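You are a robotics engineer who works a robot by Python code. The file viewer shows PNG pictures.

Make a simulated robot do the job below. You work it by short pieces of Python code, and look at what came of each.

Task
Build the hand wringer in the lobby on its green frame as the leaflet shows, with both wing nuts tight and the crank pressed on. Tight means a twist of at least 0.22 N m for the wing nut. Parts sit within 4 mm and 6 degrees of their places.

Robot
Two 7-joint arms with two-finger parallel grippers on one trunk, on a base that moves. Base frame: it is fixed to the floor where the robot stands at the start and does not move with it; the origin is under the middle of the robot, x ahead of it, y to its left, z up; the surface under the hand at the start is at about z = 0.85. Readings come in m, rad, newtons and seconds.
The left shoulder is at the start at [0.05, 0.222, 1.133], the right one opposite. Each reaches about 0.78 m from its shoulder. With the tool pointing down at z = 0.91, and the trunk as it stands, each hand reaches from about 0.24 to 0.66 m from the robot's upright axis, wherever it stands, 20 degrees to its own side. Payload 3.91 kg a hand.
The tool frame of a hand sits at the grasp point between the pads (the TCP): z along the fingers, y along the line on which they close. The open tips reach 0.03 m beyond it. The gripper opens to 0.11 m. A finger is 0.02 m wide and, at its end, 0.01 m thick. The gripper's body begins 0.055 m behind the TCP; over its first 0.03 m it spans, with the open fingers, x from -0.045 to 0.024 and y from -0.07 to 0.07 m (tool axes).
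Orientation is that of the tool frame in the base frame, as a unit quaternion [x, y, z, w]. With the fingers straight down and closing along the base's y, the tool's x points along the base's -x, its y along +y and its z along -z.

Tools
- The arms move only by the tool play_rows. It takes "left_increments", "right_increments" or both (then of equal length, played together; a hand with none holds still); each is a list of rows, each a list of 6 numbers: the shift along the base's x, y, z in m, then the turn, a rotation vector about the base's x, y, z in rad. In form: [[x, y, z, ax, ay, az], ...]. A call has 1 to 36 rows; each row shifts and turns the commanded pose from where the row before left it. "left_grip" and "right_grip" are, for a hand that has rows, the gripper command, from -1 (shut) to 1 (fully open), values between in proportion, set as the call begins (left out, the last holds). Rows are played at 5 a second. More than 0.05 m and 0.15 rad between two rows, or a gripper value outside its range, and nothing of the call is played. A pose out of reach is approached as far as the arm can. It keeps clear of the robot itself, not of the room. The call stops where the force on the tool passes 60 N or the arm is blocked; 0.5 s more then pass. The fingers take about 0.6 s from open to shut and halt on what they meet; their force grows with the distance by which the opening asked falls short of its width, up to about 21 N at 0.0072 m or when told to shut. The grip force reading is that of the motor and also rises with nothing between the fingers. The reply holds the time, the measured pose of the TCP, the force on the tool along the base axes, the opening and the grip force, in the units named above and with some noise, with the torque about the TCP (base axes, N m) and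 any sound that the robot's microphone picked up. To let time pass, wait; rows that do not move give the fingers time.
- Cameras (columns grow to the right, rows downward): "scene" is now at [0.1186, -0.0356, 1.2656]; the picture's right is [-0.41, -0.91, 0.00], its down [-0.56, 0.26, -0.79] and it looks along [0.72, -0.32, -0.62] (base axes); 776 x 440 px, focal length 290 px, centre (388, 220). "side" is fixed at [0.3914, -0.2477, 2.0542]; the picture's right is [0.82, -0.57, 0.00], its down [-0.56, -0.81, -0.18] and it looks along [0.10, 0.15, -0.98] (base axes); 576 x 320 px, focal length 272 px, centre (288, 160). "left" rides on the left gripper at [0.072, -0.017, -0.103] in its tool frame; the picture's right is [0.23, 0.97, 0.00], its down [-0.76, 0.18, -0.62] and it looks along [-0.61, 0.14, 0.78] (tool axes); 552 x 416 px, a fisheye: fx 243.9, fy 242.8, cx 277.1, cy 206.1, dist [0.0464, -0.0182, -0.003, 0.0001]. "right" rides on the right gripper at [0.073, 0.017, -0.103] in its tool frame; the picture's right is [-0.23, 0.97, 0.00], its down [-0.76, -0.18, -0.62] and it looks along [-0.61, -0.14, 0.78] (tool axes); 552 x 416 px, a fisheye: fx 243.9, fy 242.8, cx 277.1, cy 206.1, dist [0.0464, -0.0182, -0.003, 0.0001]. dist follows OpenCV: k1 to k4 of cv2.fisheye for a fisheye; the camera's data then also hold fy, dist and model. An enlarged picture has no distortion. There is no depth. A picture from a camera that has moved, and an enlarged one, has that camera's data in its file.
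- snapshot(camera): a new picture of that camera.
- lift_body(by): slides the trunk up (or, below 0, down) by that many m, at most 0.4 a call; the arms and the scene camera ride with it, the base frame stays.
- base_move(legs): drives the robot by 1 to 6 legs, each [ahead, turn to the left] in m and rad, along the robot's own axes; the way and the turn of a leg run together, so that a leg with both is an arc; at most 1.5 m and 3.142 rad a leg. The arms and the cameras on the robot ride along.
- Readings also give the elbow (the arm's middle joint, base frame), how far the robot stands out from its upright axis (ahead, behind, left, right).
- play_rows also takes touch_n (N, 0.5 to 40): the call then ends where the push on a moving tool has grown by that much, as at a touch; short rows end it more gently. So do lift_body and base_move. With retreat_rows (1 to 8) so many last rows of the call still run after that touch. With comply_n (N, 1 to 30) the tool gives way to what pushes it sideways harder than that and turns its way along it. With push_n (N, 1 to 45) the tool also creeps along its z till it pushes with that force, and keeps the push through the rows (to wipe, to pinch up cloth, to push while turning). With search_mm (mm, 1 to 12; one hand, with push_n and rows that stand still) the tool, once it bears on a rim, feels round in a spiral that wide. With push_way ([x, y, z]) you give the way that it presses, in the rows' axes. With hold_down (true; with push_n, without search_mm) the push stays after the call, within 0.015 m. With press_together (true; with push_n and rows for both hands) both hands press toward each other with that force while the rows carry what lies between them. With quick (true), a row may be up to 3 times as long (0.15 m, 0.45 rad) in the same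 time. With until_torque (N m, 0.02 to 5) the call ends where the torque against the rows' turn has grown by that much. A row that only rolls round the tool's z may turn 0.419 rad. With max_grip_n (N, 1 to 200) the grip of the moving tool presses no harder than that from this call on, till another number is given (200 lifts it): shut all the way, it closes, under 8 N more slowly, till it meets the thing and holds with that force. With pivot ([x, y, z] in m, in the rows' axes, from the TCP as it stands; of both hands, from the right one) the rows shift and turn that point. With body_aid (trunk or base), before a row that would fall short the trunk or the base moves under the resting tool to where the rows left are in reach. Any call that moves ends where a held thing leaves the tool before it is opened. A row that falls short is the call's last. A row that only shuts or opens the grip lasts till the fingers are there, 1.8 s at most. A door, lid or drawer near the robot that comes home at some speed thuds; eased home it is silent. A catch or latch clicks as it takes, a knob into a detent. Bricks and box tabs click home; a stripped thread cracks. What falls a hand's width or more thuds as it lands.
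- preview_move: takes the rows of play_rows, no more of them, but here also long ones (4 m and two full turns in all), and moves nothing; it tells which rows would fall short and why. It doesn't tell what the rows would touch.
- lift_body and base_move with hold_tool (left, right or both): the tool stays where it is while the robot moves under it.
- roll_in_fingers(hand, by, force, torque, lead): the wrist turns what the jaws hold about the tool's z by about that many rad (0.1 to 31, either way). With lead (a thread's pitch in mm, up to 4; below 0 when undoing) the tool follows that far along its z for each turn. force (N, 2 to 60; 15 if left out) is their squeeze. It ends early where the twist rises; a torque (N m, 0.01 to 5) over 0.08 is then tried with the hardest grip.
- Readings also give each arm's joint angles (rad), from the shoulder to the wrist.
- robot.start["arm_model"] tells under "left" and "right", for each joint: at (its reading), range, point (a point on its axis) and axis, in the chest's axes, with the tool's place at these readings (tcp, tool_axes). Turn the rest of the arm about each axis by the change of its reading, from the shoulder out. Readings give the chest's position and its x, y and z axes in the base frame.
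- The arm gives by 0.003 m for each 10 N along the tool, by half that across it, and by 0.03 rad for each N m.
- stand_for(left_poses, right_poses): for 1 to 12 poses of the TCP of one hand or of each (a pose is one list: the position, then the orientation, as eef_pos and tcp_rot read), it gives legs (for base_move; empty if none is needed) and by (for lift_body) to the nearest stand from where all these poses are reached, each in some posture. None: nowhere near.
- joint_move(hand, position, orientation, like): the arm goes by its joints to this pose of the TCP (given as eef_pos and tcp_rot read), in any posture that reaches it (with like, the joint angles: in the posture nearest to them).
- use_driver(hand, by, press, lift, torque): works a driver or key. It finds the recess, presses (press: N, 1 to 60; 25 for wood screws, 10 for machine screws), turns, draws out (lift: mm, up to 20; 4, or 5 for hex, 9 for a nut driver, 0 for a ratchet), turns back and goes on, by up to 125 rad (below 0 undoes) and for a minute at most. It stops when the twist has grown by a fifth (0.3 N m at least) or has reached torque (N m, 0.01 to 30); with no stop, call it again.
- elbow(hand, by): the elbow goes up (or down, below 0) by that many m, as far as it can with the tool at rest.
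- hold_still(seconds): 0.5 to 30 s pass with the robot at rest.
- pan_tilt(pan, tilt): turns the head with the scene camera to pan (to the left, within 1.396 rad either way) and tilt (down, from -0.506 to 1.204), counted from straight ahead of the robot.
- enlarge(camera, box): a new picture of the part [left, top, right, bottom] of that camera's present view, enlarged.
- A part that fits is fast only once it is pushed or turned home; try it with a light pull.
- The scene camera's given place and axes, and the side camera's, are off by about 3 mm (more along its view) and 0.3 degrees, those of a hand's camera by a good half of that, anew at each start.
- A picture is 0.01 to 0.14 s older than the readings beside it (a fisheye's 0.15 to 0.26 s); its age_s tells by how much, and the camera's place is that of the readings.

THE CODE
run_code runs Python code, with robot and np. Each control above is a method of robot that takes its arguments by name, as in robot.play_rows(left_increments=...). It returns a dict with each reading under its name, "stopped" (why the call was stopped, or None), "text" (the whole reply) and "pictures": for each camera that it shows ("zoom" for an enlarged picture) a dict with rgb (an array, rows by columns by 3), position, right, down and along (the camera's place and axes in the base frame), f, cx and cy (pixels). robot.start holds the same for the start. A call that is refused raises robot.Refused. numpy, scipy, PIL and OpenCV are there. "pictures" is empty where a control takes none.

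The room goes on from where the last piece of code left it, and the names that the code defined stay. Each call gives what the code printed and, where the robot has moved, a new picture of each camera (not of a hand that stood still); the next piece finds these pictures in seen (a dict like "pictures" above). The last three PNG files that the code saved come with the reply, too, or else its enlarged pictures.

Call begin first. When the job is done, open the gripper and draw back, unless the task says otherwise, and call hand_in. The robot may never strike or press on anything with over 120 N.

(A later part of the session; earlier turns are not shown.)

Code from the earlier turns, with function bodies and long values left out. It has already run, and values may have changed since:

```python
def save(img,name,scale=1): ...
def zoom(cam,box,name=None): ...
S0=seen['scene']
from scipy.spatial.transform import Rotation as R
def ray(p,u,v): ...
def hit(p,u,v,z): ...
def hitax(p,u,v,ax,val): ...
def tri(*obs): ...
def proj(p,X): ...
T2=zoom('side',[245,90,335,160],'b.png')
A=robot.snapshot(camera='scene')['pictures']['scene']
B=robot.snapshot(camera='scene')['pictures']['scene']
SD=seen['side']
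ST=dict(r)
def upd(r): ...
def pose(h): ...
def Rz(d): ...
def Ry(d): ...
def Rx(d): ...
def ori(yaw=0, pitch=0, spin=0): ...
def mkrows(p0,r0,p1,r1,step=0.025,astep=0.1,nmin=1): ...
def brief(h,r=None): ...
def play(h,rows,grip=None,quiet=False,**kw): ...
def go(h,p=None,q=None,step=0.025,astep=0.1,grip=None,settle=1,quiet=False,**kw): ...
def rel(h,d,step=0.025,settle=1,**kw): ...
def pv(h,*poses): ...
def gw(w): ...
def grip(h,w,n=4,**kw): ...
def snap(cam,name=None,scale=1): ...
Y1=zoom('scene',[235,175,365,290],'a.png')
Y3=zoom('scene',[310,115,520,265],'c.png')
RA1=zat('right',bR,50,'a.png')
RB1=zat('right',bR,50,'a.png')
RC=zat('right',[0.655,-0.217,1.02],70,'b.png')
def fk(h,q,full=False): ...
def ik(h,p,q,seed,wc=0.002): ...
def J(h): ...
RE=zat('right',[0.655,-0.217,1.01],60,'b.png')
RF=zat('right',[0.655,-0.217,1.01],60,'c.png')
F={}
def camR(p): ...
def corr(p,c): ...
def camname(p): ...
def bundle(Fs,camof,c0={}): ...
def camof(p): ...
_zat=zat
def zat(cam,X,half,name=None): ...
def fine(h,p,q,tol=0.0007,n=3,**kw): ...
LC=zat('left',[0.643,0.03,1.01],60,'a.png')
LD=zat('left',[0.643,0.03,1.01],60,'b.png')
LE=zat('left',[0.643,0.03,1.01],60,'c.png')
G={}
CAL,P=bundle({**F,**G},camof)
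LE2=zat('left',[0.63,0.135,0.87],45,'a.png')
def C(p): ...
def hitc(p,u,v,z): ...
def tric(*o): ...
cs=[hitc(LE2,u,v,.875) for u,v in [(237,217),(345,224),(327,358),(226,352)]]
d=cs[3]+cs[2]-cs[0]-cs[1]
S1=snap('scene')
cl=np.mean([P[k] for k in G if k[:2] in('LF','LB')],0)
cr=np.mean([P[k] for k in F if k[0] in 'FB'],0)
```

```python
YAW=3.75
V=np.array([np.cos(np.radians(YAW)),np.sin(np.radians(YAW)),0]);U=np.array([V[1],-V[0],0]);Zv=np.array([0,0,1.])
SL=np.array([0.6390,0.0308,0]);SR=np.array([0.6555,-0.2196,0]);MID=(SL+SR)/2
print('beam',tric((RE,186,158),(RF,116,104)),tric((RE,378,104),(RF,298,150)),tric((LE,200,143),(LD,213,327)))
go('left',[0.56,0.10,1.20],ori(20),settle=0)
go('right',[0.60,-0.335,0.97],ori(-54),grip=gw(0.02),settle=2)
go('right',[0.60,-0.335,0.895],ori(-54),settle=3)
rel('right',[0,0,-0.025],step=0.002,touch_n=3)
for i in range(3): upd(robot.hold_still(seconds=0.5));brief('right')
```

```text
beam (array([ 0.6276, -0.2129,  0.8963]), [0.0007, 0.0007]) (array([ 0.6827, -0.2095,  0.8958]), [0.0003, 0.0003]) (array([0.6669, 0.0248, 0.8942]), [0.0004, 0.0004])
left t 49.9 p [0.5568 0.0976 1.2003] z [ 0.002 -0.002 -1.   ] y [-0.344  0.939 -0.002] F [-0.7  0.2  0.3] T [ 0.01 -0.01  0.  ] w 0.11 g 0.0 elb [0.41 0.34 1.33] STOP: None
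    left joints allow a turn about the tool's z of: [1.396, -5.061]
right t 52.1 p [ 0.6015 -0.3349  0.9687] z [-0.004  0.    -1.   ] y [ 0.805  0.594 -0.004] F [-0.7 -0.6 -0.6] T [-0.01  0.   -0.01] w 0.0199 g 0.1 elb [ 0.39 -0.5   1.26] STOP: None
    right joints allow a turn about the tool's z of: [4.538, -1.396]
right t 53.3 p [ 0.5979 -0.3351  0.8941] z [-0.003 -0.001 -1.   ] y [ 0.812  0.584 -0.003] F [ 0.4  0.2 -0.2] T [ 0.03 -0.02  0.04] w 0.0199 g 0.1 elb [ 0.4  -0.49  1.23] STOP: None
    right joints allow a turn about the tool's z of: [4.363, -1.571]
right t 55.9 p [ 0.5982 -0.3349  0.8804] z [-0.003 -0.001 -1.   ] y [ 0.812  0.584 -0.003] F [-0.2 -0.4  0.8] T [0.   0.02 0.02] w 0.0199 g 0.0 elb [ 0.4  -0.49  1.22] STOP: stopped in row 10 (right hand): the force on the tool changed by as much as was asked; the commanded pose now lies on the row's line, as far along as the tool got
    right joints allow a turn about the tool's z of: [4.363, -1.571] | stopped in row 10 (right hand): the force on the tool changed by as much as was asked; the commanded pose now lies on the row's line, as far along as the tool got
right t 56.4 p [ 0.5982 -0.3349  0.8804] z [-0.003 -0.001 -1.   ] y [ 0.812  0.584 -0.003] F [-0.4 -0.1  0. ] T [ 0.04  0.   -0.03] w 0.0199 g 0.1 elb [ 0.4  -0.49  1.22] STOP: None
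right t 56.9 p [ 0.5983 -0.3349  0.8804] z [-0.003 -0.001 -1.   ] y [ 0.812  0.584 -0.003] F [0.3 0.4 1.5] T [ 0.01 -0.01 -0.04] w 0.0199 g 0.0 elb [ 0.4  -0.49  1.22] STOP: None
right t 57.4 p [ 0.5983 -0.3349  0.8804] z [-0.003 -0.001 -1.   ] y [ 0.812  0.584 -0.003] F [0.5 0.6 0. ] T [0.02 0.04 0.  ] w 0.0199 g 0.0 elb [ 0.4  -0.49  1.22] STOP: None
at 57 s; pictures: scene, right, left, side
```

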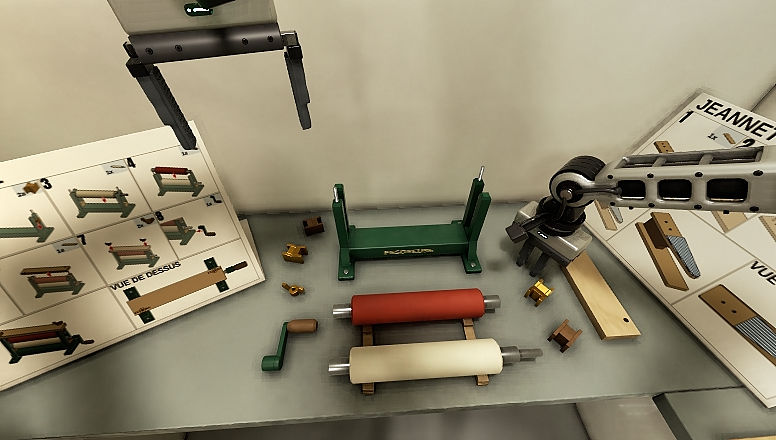

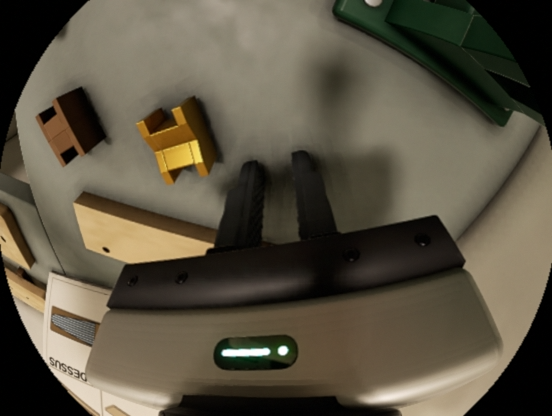

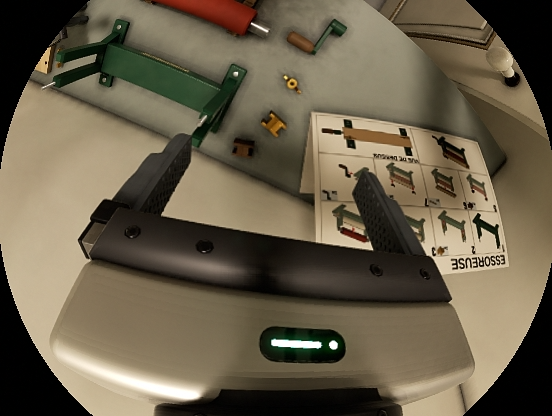

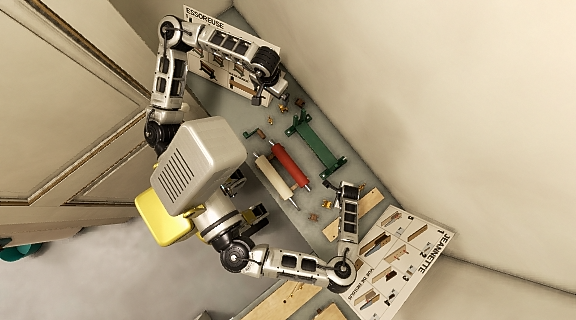

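```python
go('right',[0.58,-0.335,0.94],ori(-54),settle=0,grip=gw(0.052))
go('left',[0.60,0.03,1.20],ori(10),settle=0)
upd(robot.pan_tilt(pan=1.0,tilt=0.7));A2=snap('scene','a.png');upd(robot.pan_tilt(pan=0,tilt=0.8))
for p,u,v in [(A,394,330),(A,396,120),(S0,268,437),(S0,110,372),(robot.start['pictures']['left'],350,40),(SD,215,148)]:
    o,d=ray(p,u,v);print(o[:2],np.degrees(np.arctan2(d[1],d[0])),hitax(p,u,v,1,0.395))
```

```text
right t 58.5 p [ 0.5794 -0.3345  0.94  ] z [ 0.  0. -1.] y [0.812 0.584 0.   ] F [ 0.8 -0.6  0.5] T [ 0.01 -0.03 -0.01] w 0.052 g 0.0 elb [ 0.38 -0.51  1.24] STOP: None
    right joints allow a turn about the tool's z of: [4.363, -1.571]
left t 59.8 p [0.5996 0.0329 1.2001] z [ 0.002  0.002 -1.   ] y [-0.175  0.985  0.002] F [0.8 0.6 0.9] T [-0.02  0.    0.01] w 0.11 g 0.1 elb [0.45 0.27 1.34] STOP: None
    left joints allow a turn about the tool's z of: [1.047, -5.236]
[0.0837 0.0679] 54.458111809335286 [0.3174 0.395  0.3248]
[0.0837 0.0679] 55.57961445336333 [0.3078 0.395  1.0542]
[ 0.1173 -0.0116] 68.43811489067258 [ 0.278   0.395  -0.0307]
[ 0.1173 -0.0116] 66.0480084875741 [0.2979 0.395  0.7596]
[0.3284 0.0276] 106.8459108320103 [ 0.2172  0.395  -0.0232]
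[ 0.3914 -0.2477] 105.9891858603755 [0.2072 0.395  0.1731]
at 63 s; pictures: scene, right, left, side, a.png
```

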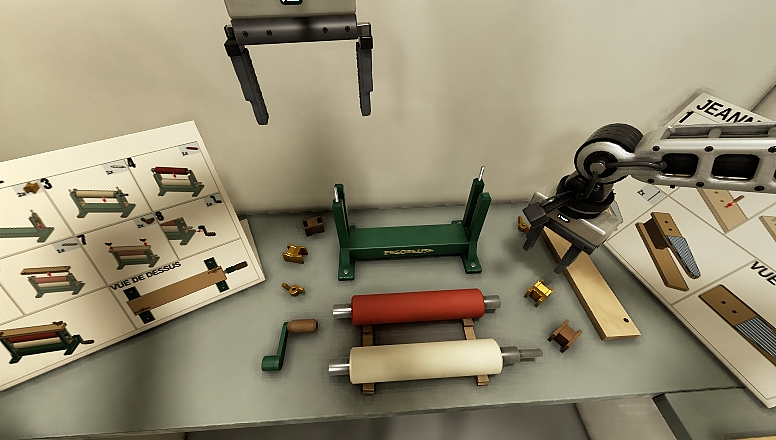

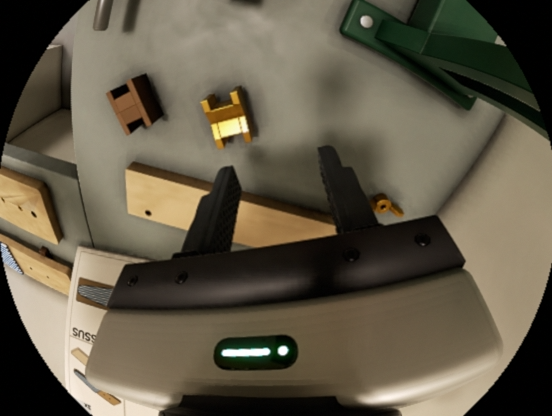

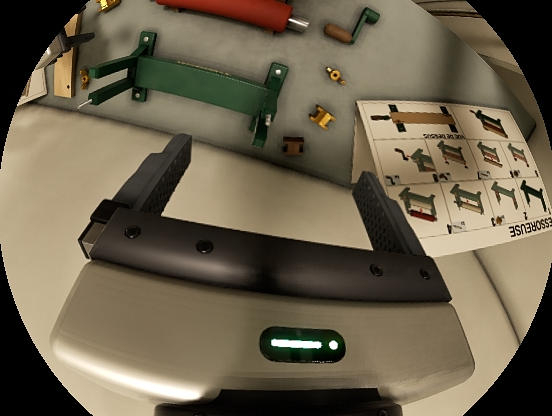

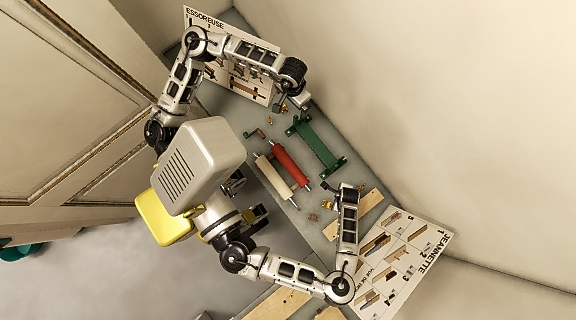

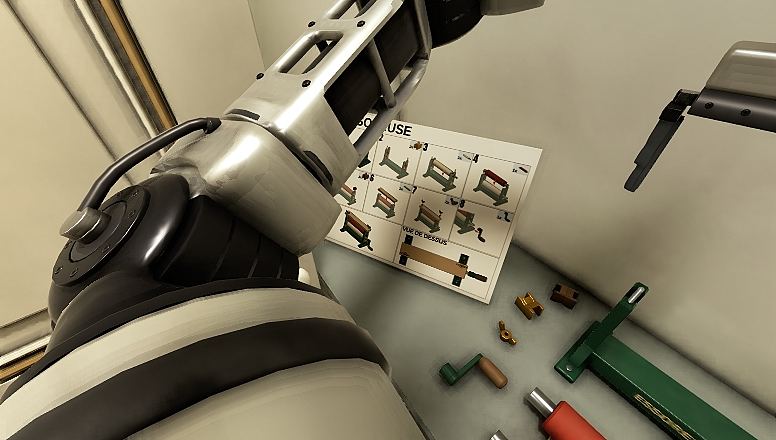

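```python
Cc=[v for v in [globals().get('C_pic')] if v]
for p,u,v in [(A,394,330),(A,396,120),(S0,266,419),(S0,50,335),(A2,257,0),(A2,268,75),(A2,395,385),(A2,425,438)]:
    o,d=ray(p,u,v);print(o[:2],np.degrees(np.arctan2(d[1],d[0])),hitax(p,u,v,1,0.395))
bR=np.array([0.5381,-0.3306,0.87])
go('right',[*bR[:2],0.935],ori(-54),settle=2)
fine('right',np.array([*bR[:2],0.925]),ori(-54))
K=zat('right',[*bR[:2],0.88],70,'a.png')
```

```text
[0.0837 0.0679] 54.458111809335286 [0.3174 0.395  0.3248]
[0.0837 0.0679] 55.57961445336333 [0.3078 0.395  1.0542]
[ 0.1173 -0.0116] 62.76211688877094 [0.3266 0.395  0.011 ]
[ 0.1173 -0.0116] 64.28561434656683 [0.3131 0.395  0.8757]
[0.2336 0.0183] 76.88817578385014 [0.3213 0.395  1.3237]
[0.2336 0.0183] 77.91605565553044 [0.3142 0.395  1.2556]
[0.2336 0.0183] 53.5879757705625 [0.5114 0.395  0.0735]
[0.2336 0.0183] 32.533162831515305 [ 0.8241  0.395  -1.4359]
right t 64.0 p [ 0.5387 -0.3313  0.9344] z [ 0.009 -0.    -1.   ] y [0.805 0.593 0.007] F [-0.4 -1.3  0.2] T [-0.03  0.    0.  ] w 0.052 g 0.0 elb [ 0.35 -0.53  1.24] STOP: None
    right joints allow a turn about the tool's z of: [4.189, -1.571]
right t 66.7 p [ 0.537  -0.3301  0.9241] z [ 0.  0. -1.] y [0.809 0.588 0.   ] F [0.5 0.  0.8] T [0.01 0.   0.02] w 0.052 g 0.1 elb [ 0.36 -0.53  1.24] STOP: None
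at 67 s; pictures: scene, right, side, a.png
```

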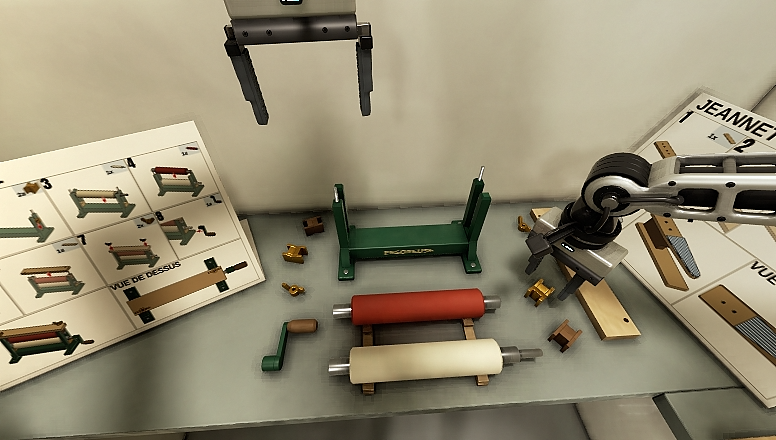

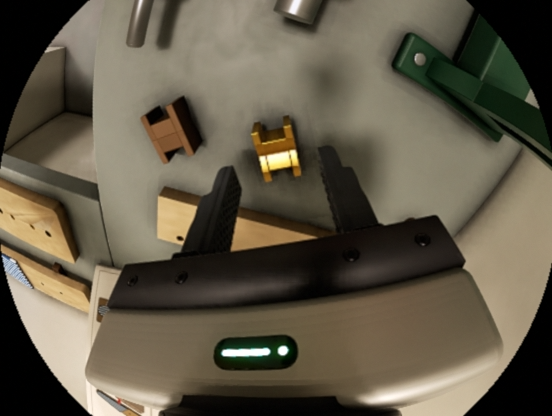

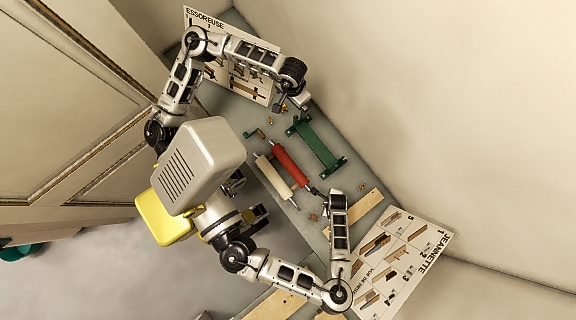

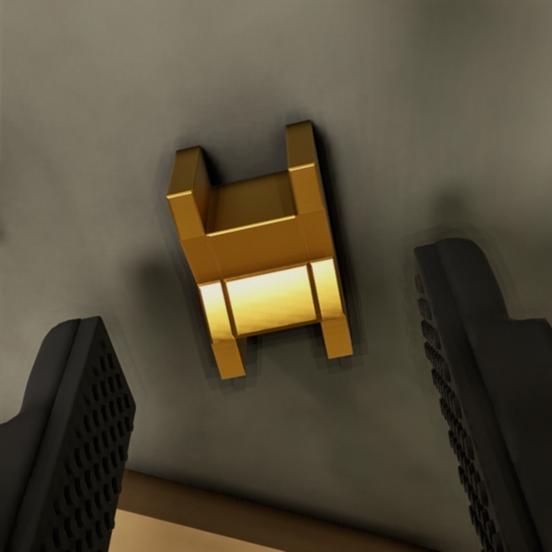

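```python
def doorgap():
    a=np.array(ST['chest position'][:2])+[0.05,0.222];b=np.array(ST['left_elbow'][:2]);e=np.array([0.317,0.395])
    t=np.clip((e-a)@(b-a)/((b-a)@(b-a)),0,1);return round(float(np.linalg.norm(a+t*(b-a)-e)),3)
def tool(h,X):
    p,q=pose(h);return q.inv().apply(np.array(X)-p)
print(hitc(K,176,150,.85),hitc(K,312,121,.85))
for z in (.872,.874,.876):
    cs=np.array([hitc(K,u,v,z) for u,v in [(167,195),(317,163),(353,355),(221,379)]]);print(cs,cs.mean(0),tool('right',cs.mean(0)))
print(tric((K,167,195),(RA1,262,175),(RB1,260,130)),tric((K,317,163),(RA1,362,274),(RB1,384,277)),tric((K,353,355),(RA1,237,423),(RB1,244,483)),tric((K,221,379),(RA1,137,340),(RB1,125,361)))
# finger tips in the tool frame
p,q=pose('right')
for u,v in [(100,317),(135,408),(415,249)]:
    o,d=ray(C(K),u,v);o=tool('right',o);d=q.inv().apply(d);print(o+d*(0.03-o[2])/d[2])
```

```text
[ 0.514  -0.3224  0.85  ] [ 0.5365 -0.3068  0.85  ]
[[ 0.5143 -0.3229  0.872 ]
 [ 0.5366 -0.3073  0.872 ]
 [ 0.5598 -0.3398  0.872 ]
 [ 0.5373 -0.3556  0.872 ]] [ 0.537  -0.3314  0.872 ] [-0.001  -0.0008  0.0521]
[[ 0.5142 -0.3221  0.874 ]
 [ 0.5362 -0.3066  0.874 ]
 [ 0.5592 -0.3388  0.874 ]
 [ 0.5369 -0.3543  0.874 ]] [ 0.5366 -0.3305  0.874 ] [-0.0001 -0.0005  0.0501]
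[[ 0.5141 -0.3213  0.876 ]
 [ 0.5359 -0.306   0.876 ]
 [ 0.5585 -0.3378  0.876 ]
 [ 0.5365 -0.3531  0.876 ]] [ 0.5362 -0.3296  0.876 ] [ 0.0009 -0.0003  0.0481]
(array([ 0.5152, -0.3225,  0.8732]), [0.001, 0.0008, 0.0004]) (array([ 0.5372, -0.3069,  0.8726]), [0.0007, 0.0005, 0.0003]) (array([ 0.5602, -0.339 ,  0.8731]), [0.0008, 0.0006, 0.0005]) (array([ 0.5381, -0.3545,  0.8738]), [0.0012, 0.0009, 0.0003])
[ 0.0093 -0.027   0.03  ]
[-0.0097 -0.0271  0.03  ]
[0.0095 0.0262 0.03  ]
at 67 s; pictures: none, as the robot has not moved
```

```python
go('right',[0.537,-0.331,0.888],ori(-55),step=0.012,settle=2,touch_n=6)
fine('right',np.array([0.537,-0.331,0.888]),ori(-55),n=1)
grip('right',0,n=6,max_grip_n=15)
GP=pose('right')
rel('right',[0,0,0.06],step=0.02)
```

```text
right t 68.8 p [ 0.5352 -0.3297  0.8871] z [ 0.  0. -1.] y [0.822 0.57  0.   ] F [ 0.5  0.6 -0.9] T [0.01 0.   0.01] w 0.052 g 0.0 elb [ 0.37 -0.52  1.22] STOP: None
    right joints allow a turn about the tool's z of: [4.189, -1.745]
right t 69.6 p [ 0.5386 -0.3311  0.889 ] z [-0.001 -0.002 -1.   ] y [ 0.814  0.581 -0.002] F [ 0.7 -0.6  0.2] T [-0.01  0.   -0.02] w 0.052 g 0.0 elb [ 0.37 -0.52  1.22] STOP: None
right t 71.8 p [ 0.5386 -0.331   0.8889] z [ 0.  0. -1.] y [0.814 0.581 0.   ] F [-0.7  0.4 -1.1] T [0.   0.01 0.03] w 0.027 g 12.4 elb [ 0.37 -0.52  1.22] STOP: None
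    right joints allow a turn about the tool's z of: [4.189, -1.745]
right t 73.0 p [ 0.5402 -0.3319  0.9498] z [-0.001 -0.002 -1.   ] y [ 0.814  0.581 -0.002] F [ 0.9  0.2 -0.7] T [0.02 0.03 0.01] w 0.027 g 12.1 elb [ 0.35 -0.52  1.24] STOP: None
    right joints allow a turn about the tool's z of: [4.189, -1.571]
at 73 s; pictures: scene, right, side
```

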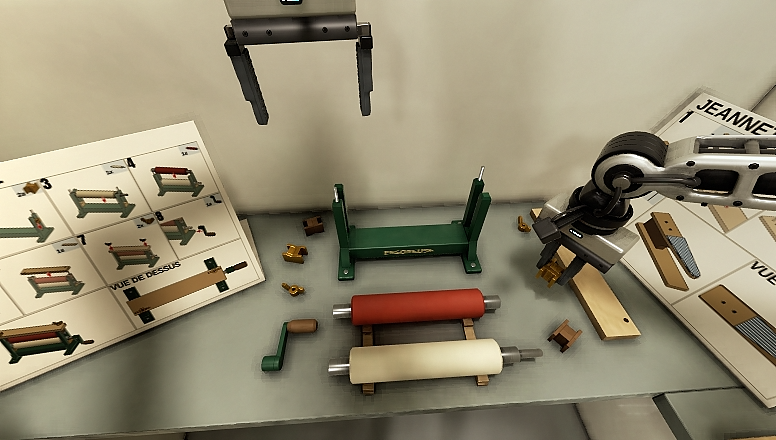

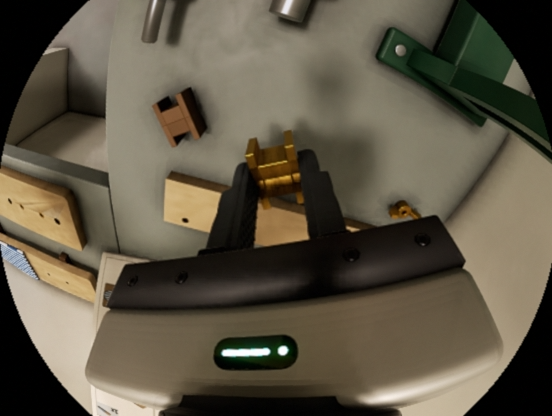

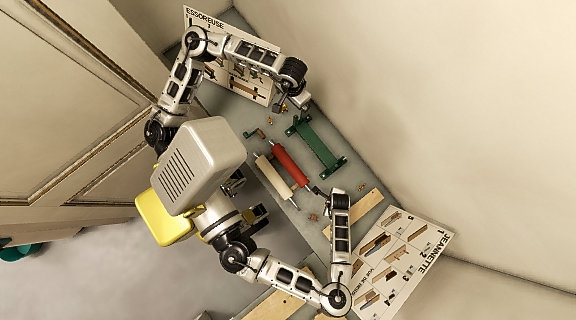

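```python
def fine(h,p,q,tol=0.0008,n=3,k=0.6,**kw):
    p=np.array(p,float)
    for i in range(n):
        p0,r0=pose(h)
        if np.linalg.norm(p-p0)<tol and (q*r0.inv()).magnitude()<0.007: break
        kk=k if np.linalg.norm(p-p0)<0.004 else 1
        r=go(h,p0+kk*(p-p0),R.from_rotvec(kk*(q*r0.inv()).as_rotvec())*r0,settle=3,quiet=True,**kw)
        if r['stopped']: break
    brief(h)
go('left',[0.63,0.09,1.25],ori(10),settle=0);print(doorgap())
go('right',[0.53,-0.31,1.0],ori(-45),settle=0,quiet=True)
go('right',[0.52,-0.11,1.0],ori(YAW),settle=0,quiet=True)
BP=MID+0.01*U
go('right',BP+[0,0,0.97],ori(YAW),settle=2)
fine('right',BP+[0,0,0.945],ori(YAW))
```

```text
left t 74.2 p [0.6297 0.0898 1.2497] z [-0.008  0.001 -1.   ] y [-0.169  0.986  0.003] F [-0.9  0.2  0.2] T [ 0.    0.02 -0.02] w 0.11 g 0.0 elb [0.43 0.28 1.35] STOP: None
    left joints allow a turn about the tool's z of: [0.873, -5.411]
0.152
right t 79.8 p [ 0.6481 -0.1058  0.9671] z [ 0.008  0.002 -1.   ] y [-0.066  0.998  0.002] F [0.1 0.2 0.1] T [-0.01 -0.02 -0.01] w 0.0 g 16.4 elb [ 0.49 -0.34  1.23] STOP: None
    right joints allow a turn about the tool's z of: [5.411, -0.698]
right t 82.4 p [ 0.6485 -0.1041  0.9458] z [-0.     0.002 -1.   ] y [-0.066  0.998  0.002] F [ 0.2  0.7 -0.1] T [0.02 0.   0.  ] w 0.0 g 16.4 elb [ 0.49 -0.33  1.22] STOP: None
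at 82 s; pictures: scene, right, left, side
```

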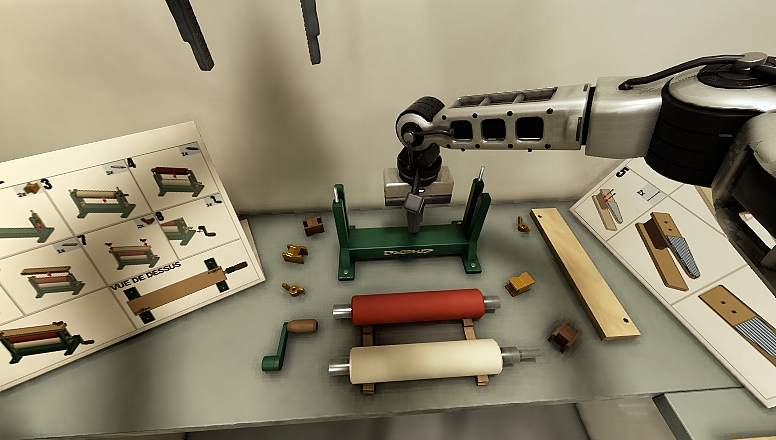

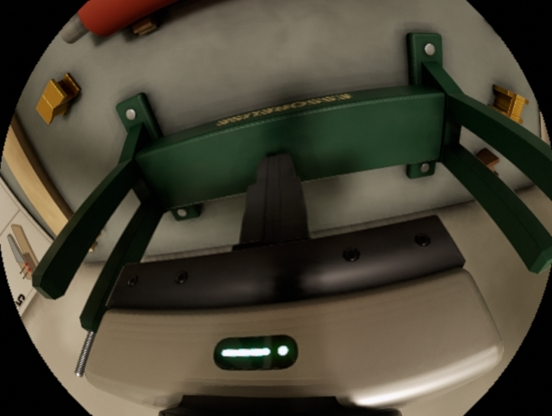

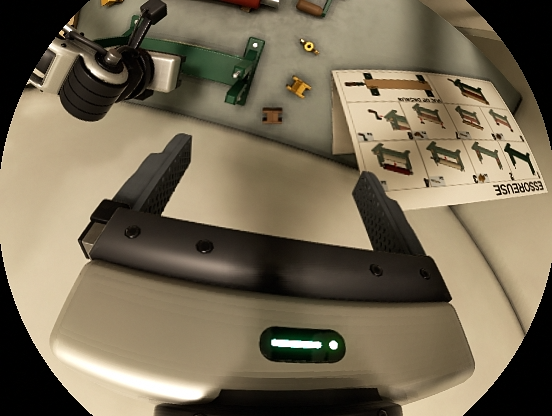

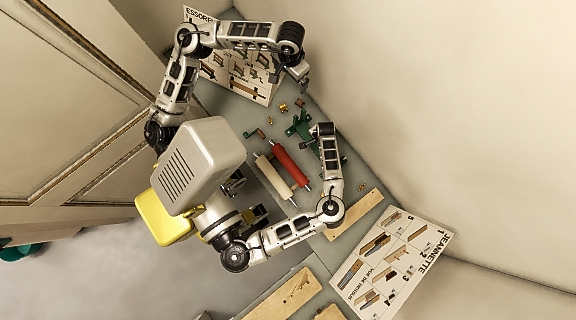

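```python
print(ST['text'])
go('right',BP+[-0.05,0,1.09],ori(YAW),settle=0,grip=gw(0.06))
go('right',[0.56,-0.29,1.09],ori(-20),settle=0)
go('right',[0.57,-0.29,0.98],ori(-20),settle=4)
p_,q_=pose('right');s_=snap('right')
for X in [(0.0197,-0.0135,0.016),(0.0197,0.0135,0.016),(-0.0197,-0.0135,0.016),(-0.0197,0.0135,0.016),(0.0197,-0.0135,0.039),(0.0197,0.0135,0.039)]:
    print(X,proj(C(s_),p_+q_.apply(X)))
b0=hit(snap('scene'),520,284,0.87);print(b0)
K1=zat('right',b0,50,'a.png');K2=zat('scene',b0,50,'b.png')
```

```text
t: 82.4
left_eef_pos: [0.6295, 0.0894, 1.2495]
left_tcp_rot: [-0.084, 0.996, 0.001, -0.003]
left_wrist_force: [-0.1, -0.4, 0.4]
left_mean force: [0.1, 0.02, -0.2]
left_wrist_torque: [0.03, -0.02, 0.03]
left_gripper_width: 0.11
left_gripper_force: 0.1
left_joint angles: [2.105, 0.461, -1.658, 1.269, -1.148, 1.861, -2.121]
left_elbow: [0.4346, 0.2834, 1.3539]
right_eef_pos: [0.6485, -0.1041, 0.9458]
right_tcp_rot: [-0.033, 0.999, 0.001, 0.0]
right_wrist_force: [0.2, 0.7, -0.1]
right_mean force: [0.06, 0.09, -0.25]
right_wrist_torque: [0.02, 0.0, 0.0]
right_gripper_width: 0.0
right_gripper_force: 16.4
right_joint angles: [1.614, 0.248, -1.908, 1.309, -1.44, 1.265, -2.176]
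right_elbow: [0.4902, -0.3313, 1.2183]
right joints allow a turn about the tool's z of: [5.411, -0.698]
trunk travel left (down, up): [-0.455, 0.028]
robot x, y, heading: [0.147, -0.0535, -0.006]
stands out: [0.548, 0.293, 0.402, 0.348]
chest position: [0.1467, -0.0517, 1.213]
chest axes: [[1.0, -0.0032, 0.0], [0.0032, 1.0, 0.0], [0.0, 0.0, 1.0]]
head pan, tilt: [0.0, 0.799]
right t 84.3 p [ 0.5983 -0.1052  1.0887] z [ 0.004 -0.006 -1.   ] y [-0.066  0.998 -0.006] F [ 0.6 -0.1 -0.3] T [0.   0.01 0.  ] w 0.0597 g 0.1 elb [ 0.47 -0.36  1.3 ] STOP: None
    right joints allow a turn about the tool's z of: [5.411, -0.873]
right t 86.4 p [ 0.5579 -0.2902  1.0897] z [-0.001  0.004 -1.   ] y [0.343 0.939 0.004] F [-0.3  0.9  0.7] T [ 0.01  0.02 -0.01] w 0.0597 g 0.2 elb [ 0.37 -0.51  1.29] STOP: None
    right joints allow a turn about the tool's z of: [5.061, -1.047]
right t 88.3 p [ 0.5709 -0.2882  0.9828] z [-0.004  0.003 -1.   ] y [0.341 0.94  0.001] F [-0.3  0.8  0.4] T [ 0.   -0.03 -0.03] w 0.0597 g 0.0 elb [ 0.39 -0.5   1.25] STOP: None
    right joints allow a turn about the tool's z of: [4.887, -1.047]
(0.0197, -0.0135, 0.016) [[244.4939 155.7604]]
(0.0197, 0.0135, 0.016) [[293.3026 145.2838]]
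(-0.0197, -0.0135, 0.016) [[263.1576 210.2892]]
(-0.0197, 0.0135, 0.016) [[305.3704 202.6135]]
(0.0197, -0.0135, 0.039) [[248.6486 139.5796]]
(0.0197, 0.0135, 0.039) [[291.0791 130.2394]]
[ 0.5546 -0.2964  0.87  ]
at 88 s; pictures: scene, right, side, a.png, b.png
```

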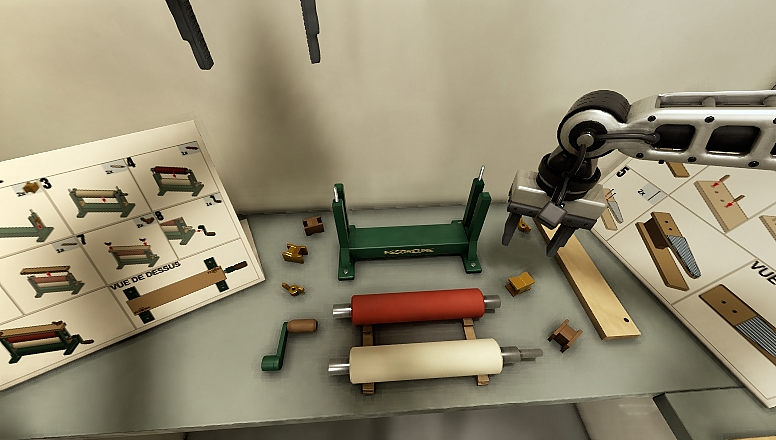

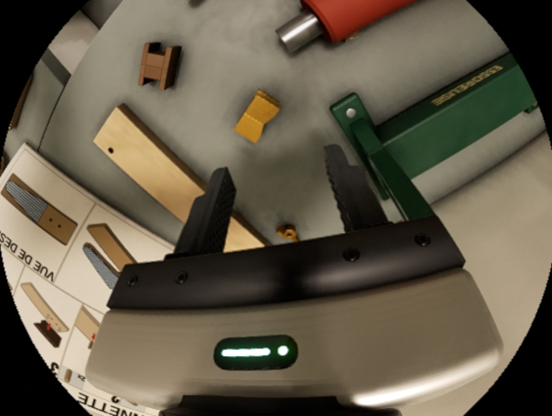

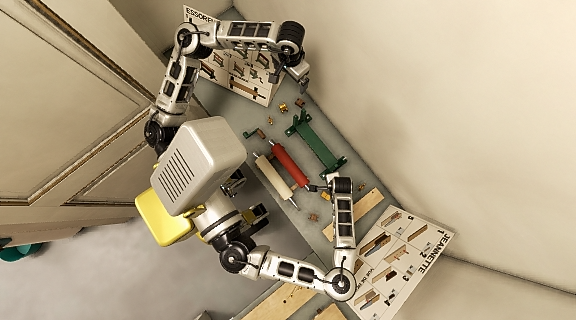

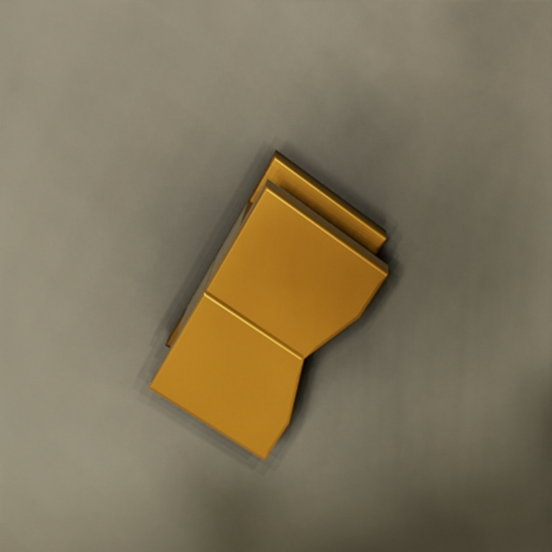

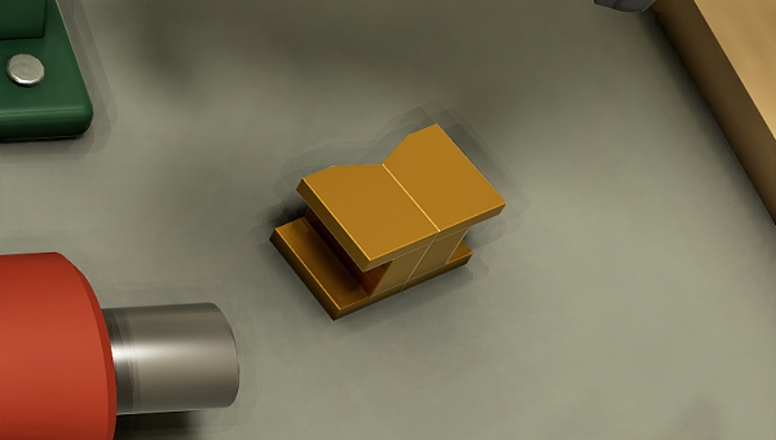

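```python
LOG=[]
_play=play
def play(h,rows,grip=None,quiet=False,**kw):
    r=_play(h,rows,grip=grip,quiet=True,**kw);LOG.append(r['text'])
    if (not quiet) or r['stopped']:
        brief(h)
        ex=[l for l in r['text'].split('\n') if l and not l.startswith(('t:','left_','right_','trunk travel','robot x','stands out','chest ','head pan','left joints allow','right joints allow','stopped in'))]
        if ex: print('   ',' | '.join(ex))
    return r
cs=np.array([hitc(K1,u,v,.877) for u,v in [(267,187),(389,274),(265,460),(150,386)]]);print(cs,cs.mean(0))
a=cs[3]-cs[0]+cs[2]-cs[1];n=cs[1]-cs[0]+cs[2]-cs[3];print(np.linalg.norm(a)/2,np.linalg.norm(n)/2,np.degrees(np.arctan2(a[1],a[0])),np.degrees(np.arctan2(n[1],n[0])))
print(hitc(K1,303,358,.877),hitc(K1,204,293,.877),hitc(K1,289,425,.877))
c0=cs.mean(0)
for yw in (40,-140):
    print(yw);pv('right',([*c0[:2],0.95],ori(-20)),([*c0[:2],0.95],ori((yw-20)/2)),([*c0[:2],0.95],ori(yw)),([*c0[:2],0.883],ori(yw)))
```

```text
[[ 0.5362 -0.2854  0.877 ]
 [ 0.558  -0.2763  0.877 ]
 [ 0.5731 -0.3127  0.877 ]
 [ 0.551  -0.3215  0.877 ]] [ 0.5546 -0.299   0.877 ]
0.03922142452661358 0.023686490969728077 -67.66677274971357 22.33870413329608
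[ 0.5616 -0.2962  0.877 ] [ 0.5437 -0.3039  0.877 ] [ 0.5701 -0.3052  0.877 ]
40
every row is in reach
-140
every row is in reach
at 88 s; pictures: scene, side
```

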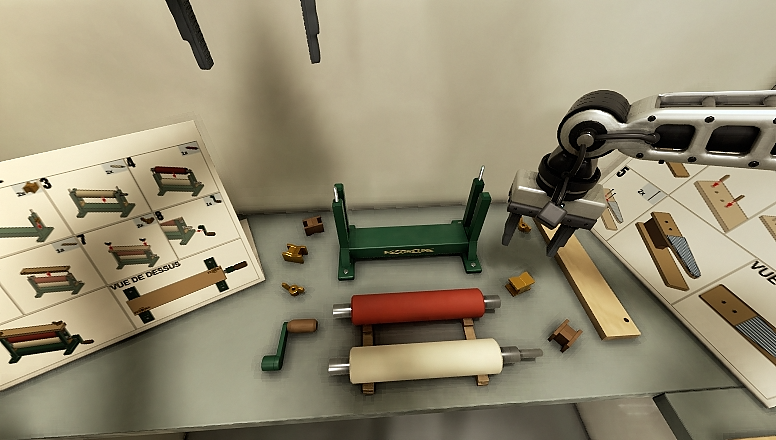

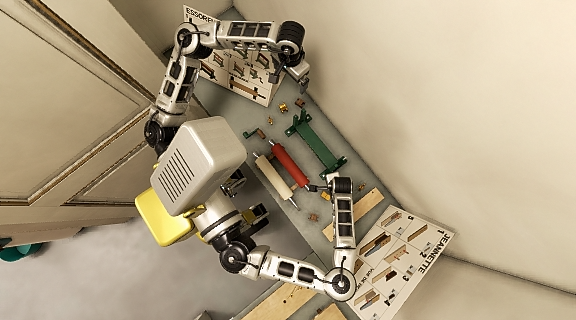

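```python
go('right',[*c0[:2],0.93],ori(22.3),grip=gw(0.062),settle=2)
fine('right',[*c0[:2],0.915],ori(22.3),n=2)
rel('right',[0,0,0.8835-pose('right')[0][2]],step=0.008,touch_n=5,settle=2)
grip('right',0,n=6,max_grip_n=200)
rel('right',[0,0,0.008],step=0.004)
K1=zat('right',pose('right')[0]+[0,0,-0.02],70,'a.png')
upd(robot.hold_still(seconds=5));brief('right')
K2=zat('right',pose('right')[0]+[0,0,-0.02],70,'b.png')
```

```text
right t 90.4 p [ 0.5552 -0.2994  0.9296] z [ 0.002 -0.002 -1.   ] y [-0.382  0.924 -0.002] F [0.4 0.  1. ] T [0.   0.02 0.02] w 0.0619 g 0.0 elb [ 0.39 -0.51  1.23] STOP: None
right t 92.2 p [ 0.5547 -0.3001  0.9164] z [-0.     0.002 -1.   ] y [-0.377  0.926  0.002] F [-0.1  0.3 -0.3] T [0.03 0.01 0.03] w 0.0619 g 0.2 elb [ 0.39 -0.5   1.22] STOP: None
right t 94.1 p [ 0.5549 -0.3007  0.8812] z [-0.     0.002 -1.   ] y [-0.377  0.926  0.002] F [-0.1  0.2  1.2] T [0.   0.04 0.02] w 0.0619 g 0.1 elb [ 0.4  -0.5   1.21] STOP: None
right t 95.7 p [ 0.5551 -0.3009  0.8813] z [-0.     0.002 -1.   ] y [-0.377  0.926  0.002] F [-0.7  0.2  1.2] T [ 0.01 -0.01  0.  ] w 0.0397 g 21.0 elb [ 0.4  -0.5   1.21] STOP: None
right t 96.5 p [ 0.5544 -0.3003  0.8896] z [-0.002  0.002 -1.   ] y [-0.377  0.926  0.002] F [ 0.8  0.5 -1.6] T [ 0.    0.02 -0.02] w 0.0397 g 20.6 elb [ 0.39 -0.5   1.21] STOP: None
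right t 101.5 p [ 0.5549 -0.3     0.8902] z [-0.     0.002 -1.   ] y [-0.377  0.926  0.002] F [-0.9 -0.5 -1.2] T [0.03 0.02 0.  ] w 0.0397 g 21.3 elb [ 0.39 -0.5   1.21] STOP: None
at 101 s; pictures: scene, right, side, a.png, b.png
```

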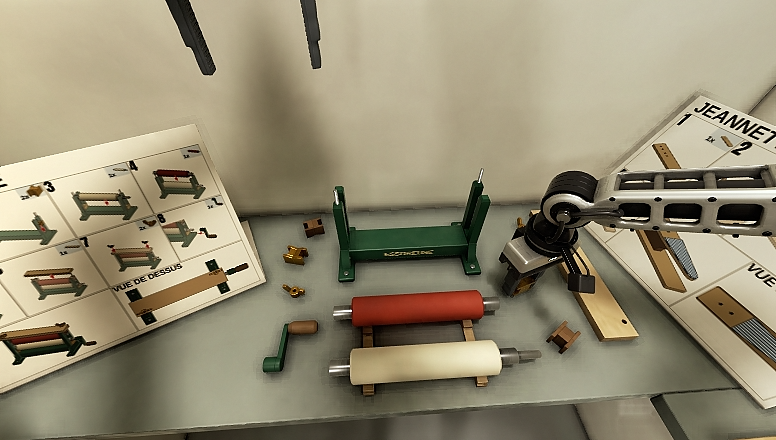

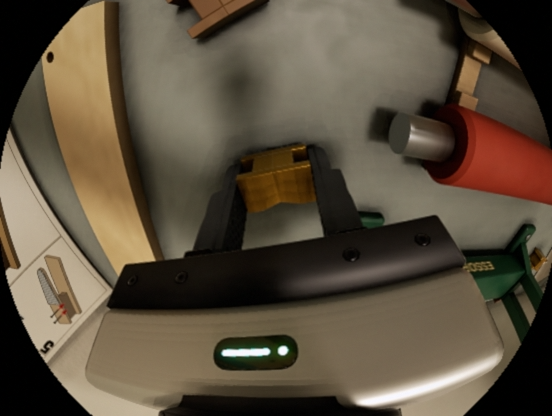

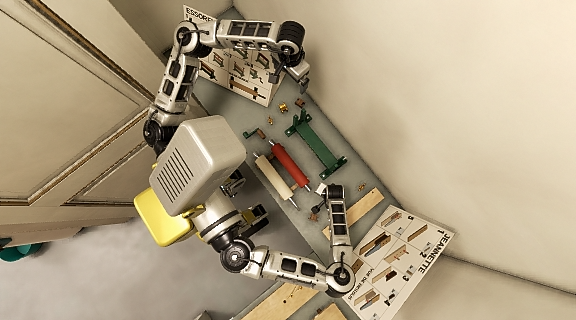

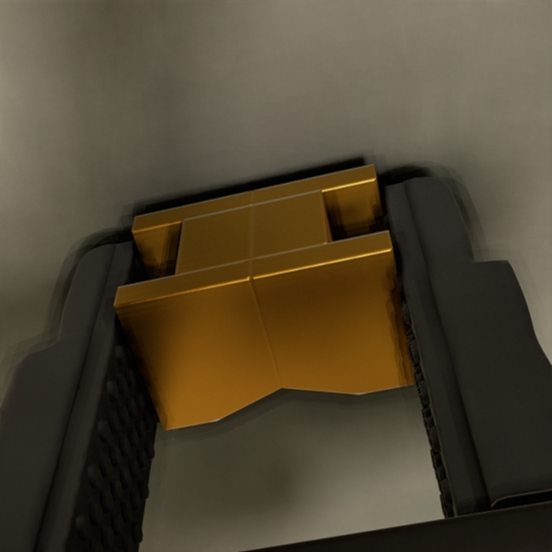

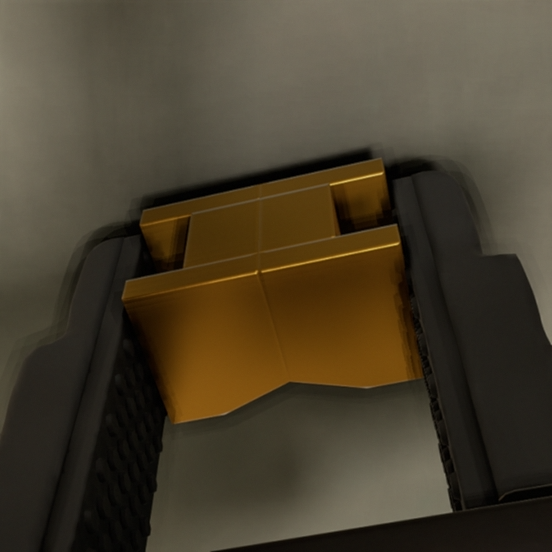

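```python
def chk(r):
    if r['stopped']: raise RuntimeError('stopped: '+r['stopped'])
    return r
chk(go('right',[0.555,-0.335,0.895],ori(0),step=0.01,astep=0.07,settle=0))
chk(go('right',[0.555,-0.335,0.895],ori(-90),step=0.01,astep=0.08,settle=2))
rel('right',[0,0,-0.018],step=0.002,touch_n=3)
grip('right',0.06,n=4)
rel('right',[0,0,0.07],step=0.015,settle=3)
K1=zat('right',[0.555,-0.335,0.87],60,'a.png')
```

```text
right t 103.2 p [ 0.5555 -0.3345  0.8965] z [ 0.    -0.002 -1.   ] y [ 0.     1.    -0.002] F [ 0.6  0.6 -1.2] T [-0.02 -0.04 -0.01] w 0.0397 g 21.2 elb [ 0.37 -0.52  1.21] STOP: None
right t 107.7 p [ 0.5548 -0.334   0.8913] z [-0.    -0.003 -1.   ] y [ 1.    -0.001  0.   ] F [ 0.3  0.4 -1.3] T [ 0.    0.04 -0.01] w 0.0397 g 21.2 elb [ 0.37 -0.51  1.21] STOP: None
right t 109.8 p [ 0.5551 -0.3344  0.8822] z [-0.    -0.003 -1.   ] y [ 1.    -0.001  0.   ] F [-0.2  0.6  0.2] T [ 0.02 -0.02  0.04] w 0.0397 g 20.4 elb [ 0.37 -0.52  1.2 ] STOP: stopped in row 8 (right hand): the force on the tool changed by as much as was asked; the commanded pose now lies on the row's line, as far along as the tool got
right t 111.0 p [ 0.5549 -0.335   0.8808] z [-0.    -0.003 -1.   ] y [ 1.    -0.001  0.   ] F [ 0.7 -0.5  0.9] T [ 0.   -0.02 -0.05] w 0.0601 g 0.0 elb [ 0.37 -0.52  1.2 ] STOP: None
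right t 112.7 p [ 0.5544 -0.3337  0.952 ] z [-0.    -0.003 -1.   ] y [ 1.    -0.001  0.   ] F [-0.1 -0.3 -0.2] T [ 0.02  0.02 -0.04] w 0.0601 g 0.0 elb [ 0.36 -0.53  1.23] STOP: None
at 113 s; pictures: scene, right, side, a.png
```

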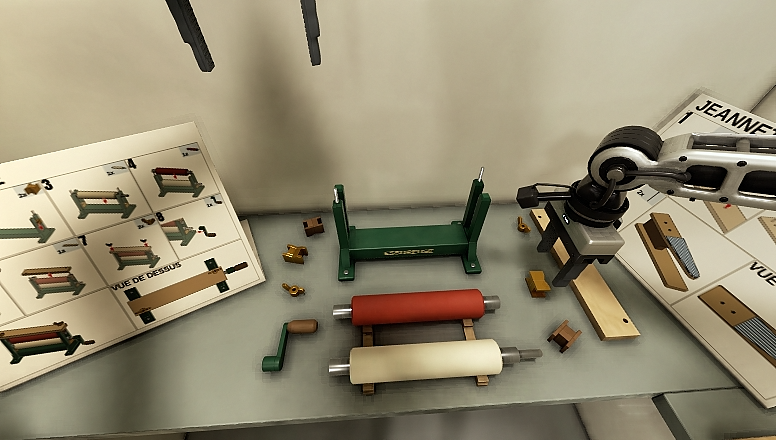

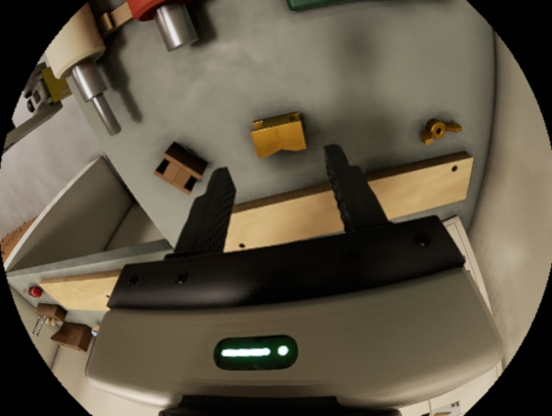

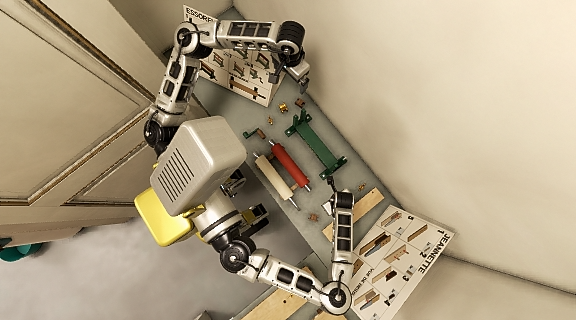

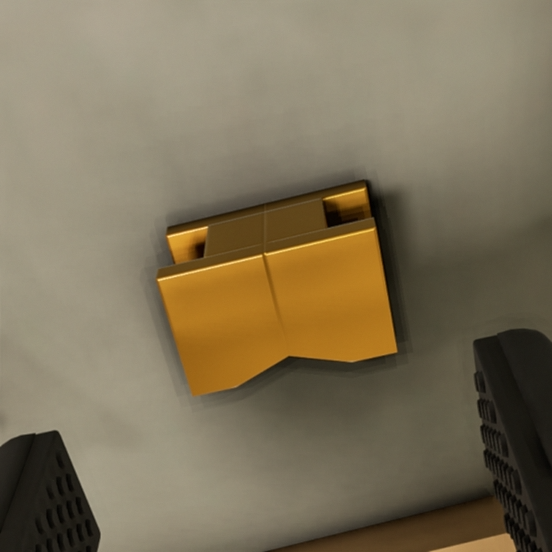

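```python
cs=np.array([hitc(K1,u,v,.877) for u,v in [(159,279),(375,227),(398,353),(193,396)]]);print(cs,cs.mean(0))
c0=cs.mean(0);c0[2]=0.8635
b=np.array([0,-1,1])/np.sqrt(2)
q1=ori(-90,-45);print(q1.as_matrix())
tp=c0+0.027*b
pv('right',(tp+0.04*b+[0,0,0.02],q1),(tp,q1),(tp+[0,0,0.035],q1),(tp+[0,0,0.035],q1*Rz(90)),(tp+[0,0,0.035],q1*Rz(180)),(tp,q1*Rz(180)))
x,e=ik('right',tp,q1,J('right'));print(x,e,fk('right',x,True)[2][[3,5]])
```

```text
[[ 0.537  -0.3232  0.877 ]
 [ 0.5759 -0.3229  0.877 ]
 [ 0.5762 -0.3469  0.877 ]
 [ 0.5366 -0.3466  0.877 ]] [ 0.5564 -0.3349  0.877 ]
[[-0.      1.     -0.    ]
 [ 0.7071  0.      0.7071]
 [ 0.7071  0.     -0.7071]]
every row is in reach
[ 1.1562  1.1908 -1.6886  1.461  -0.7591  1.0083 -1.7647] 6.95658322192457e-05 [[ 0.3125 -0.5444  1.1608]
 [ 0.5564 -0.4883  1.017 ]]
at 113 s; pictures: scene, side
```

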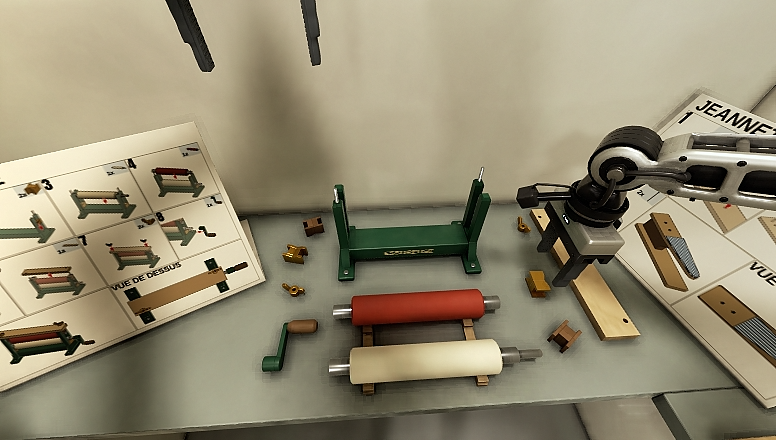

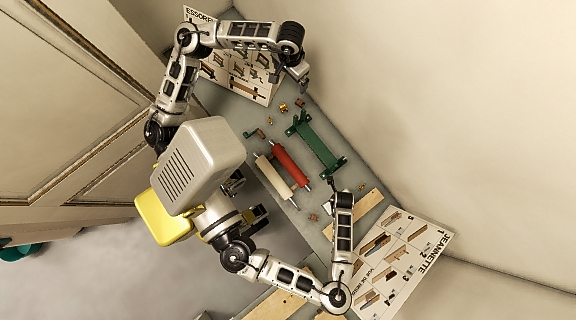

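```python
chk(go('right',tp+[0,0,0.045],q1,astep=0.08,settle=2))
fine('right',tp+[0,0,0.01],q1,n=2)
fine('right',tp+[0,0,0.0005],q1,n=2,touch_n=4)
K1=zat('right',c0,70,'a.png')
```

```text
right t 115.3 p [ 0.5572 -0.3535  0.9278] z [-0.001  0.708 -0.706] y [1.    0.003 0.001] F [-0.3 -1.   0.3] T [-0.03  0.01  0.02] w 0.0601 g 0.1 elb [ 0.3  -0.55  1.19] STOP: None
right t 117.3 p [ 0.5565 -0.3549  0.8935] z [ 0.001  0.707 -0.707] y [ 1.    -0.001  0.001] F [0.5 0.1 0.5] T [0.03 0.   0.01] w 0.0601 g 0.2 elb [ 0.32 -0.55  1.17] STOP: None
right t 119.5 p [ 0.5575 -0.3545  0.882 ] z [ 0.001  0.707 -0.707] y [1.    0.001 0.002] F [ 0.  -0.6  0.1] T [ 0.02  0.03 -0.03] w 0.0601 g 0.0 elb [ 0.32 -0.54  1.17] STOP: None
at 120 s; pictures: scene, right, side, a.png
```

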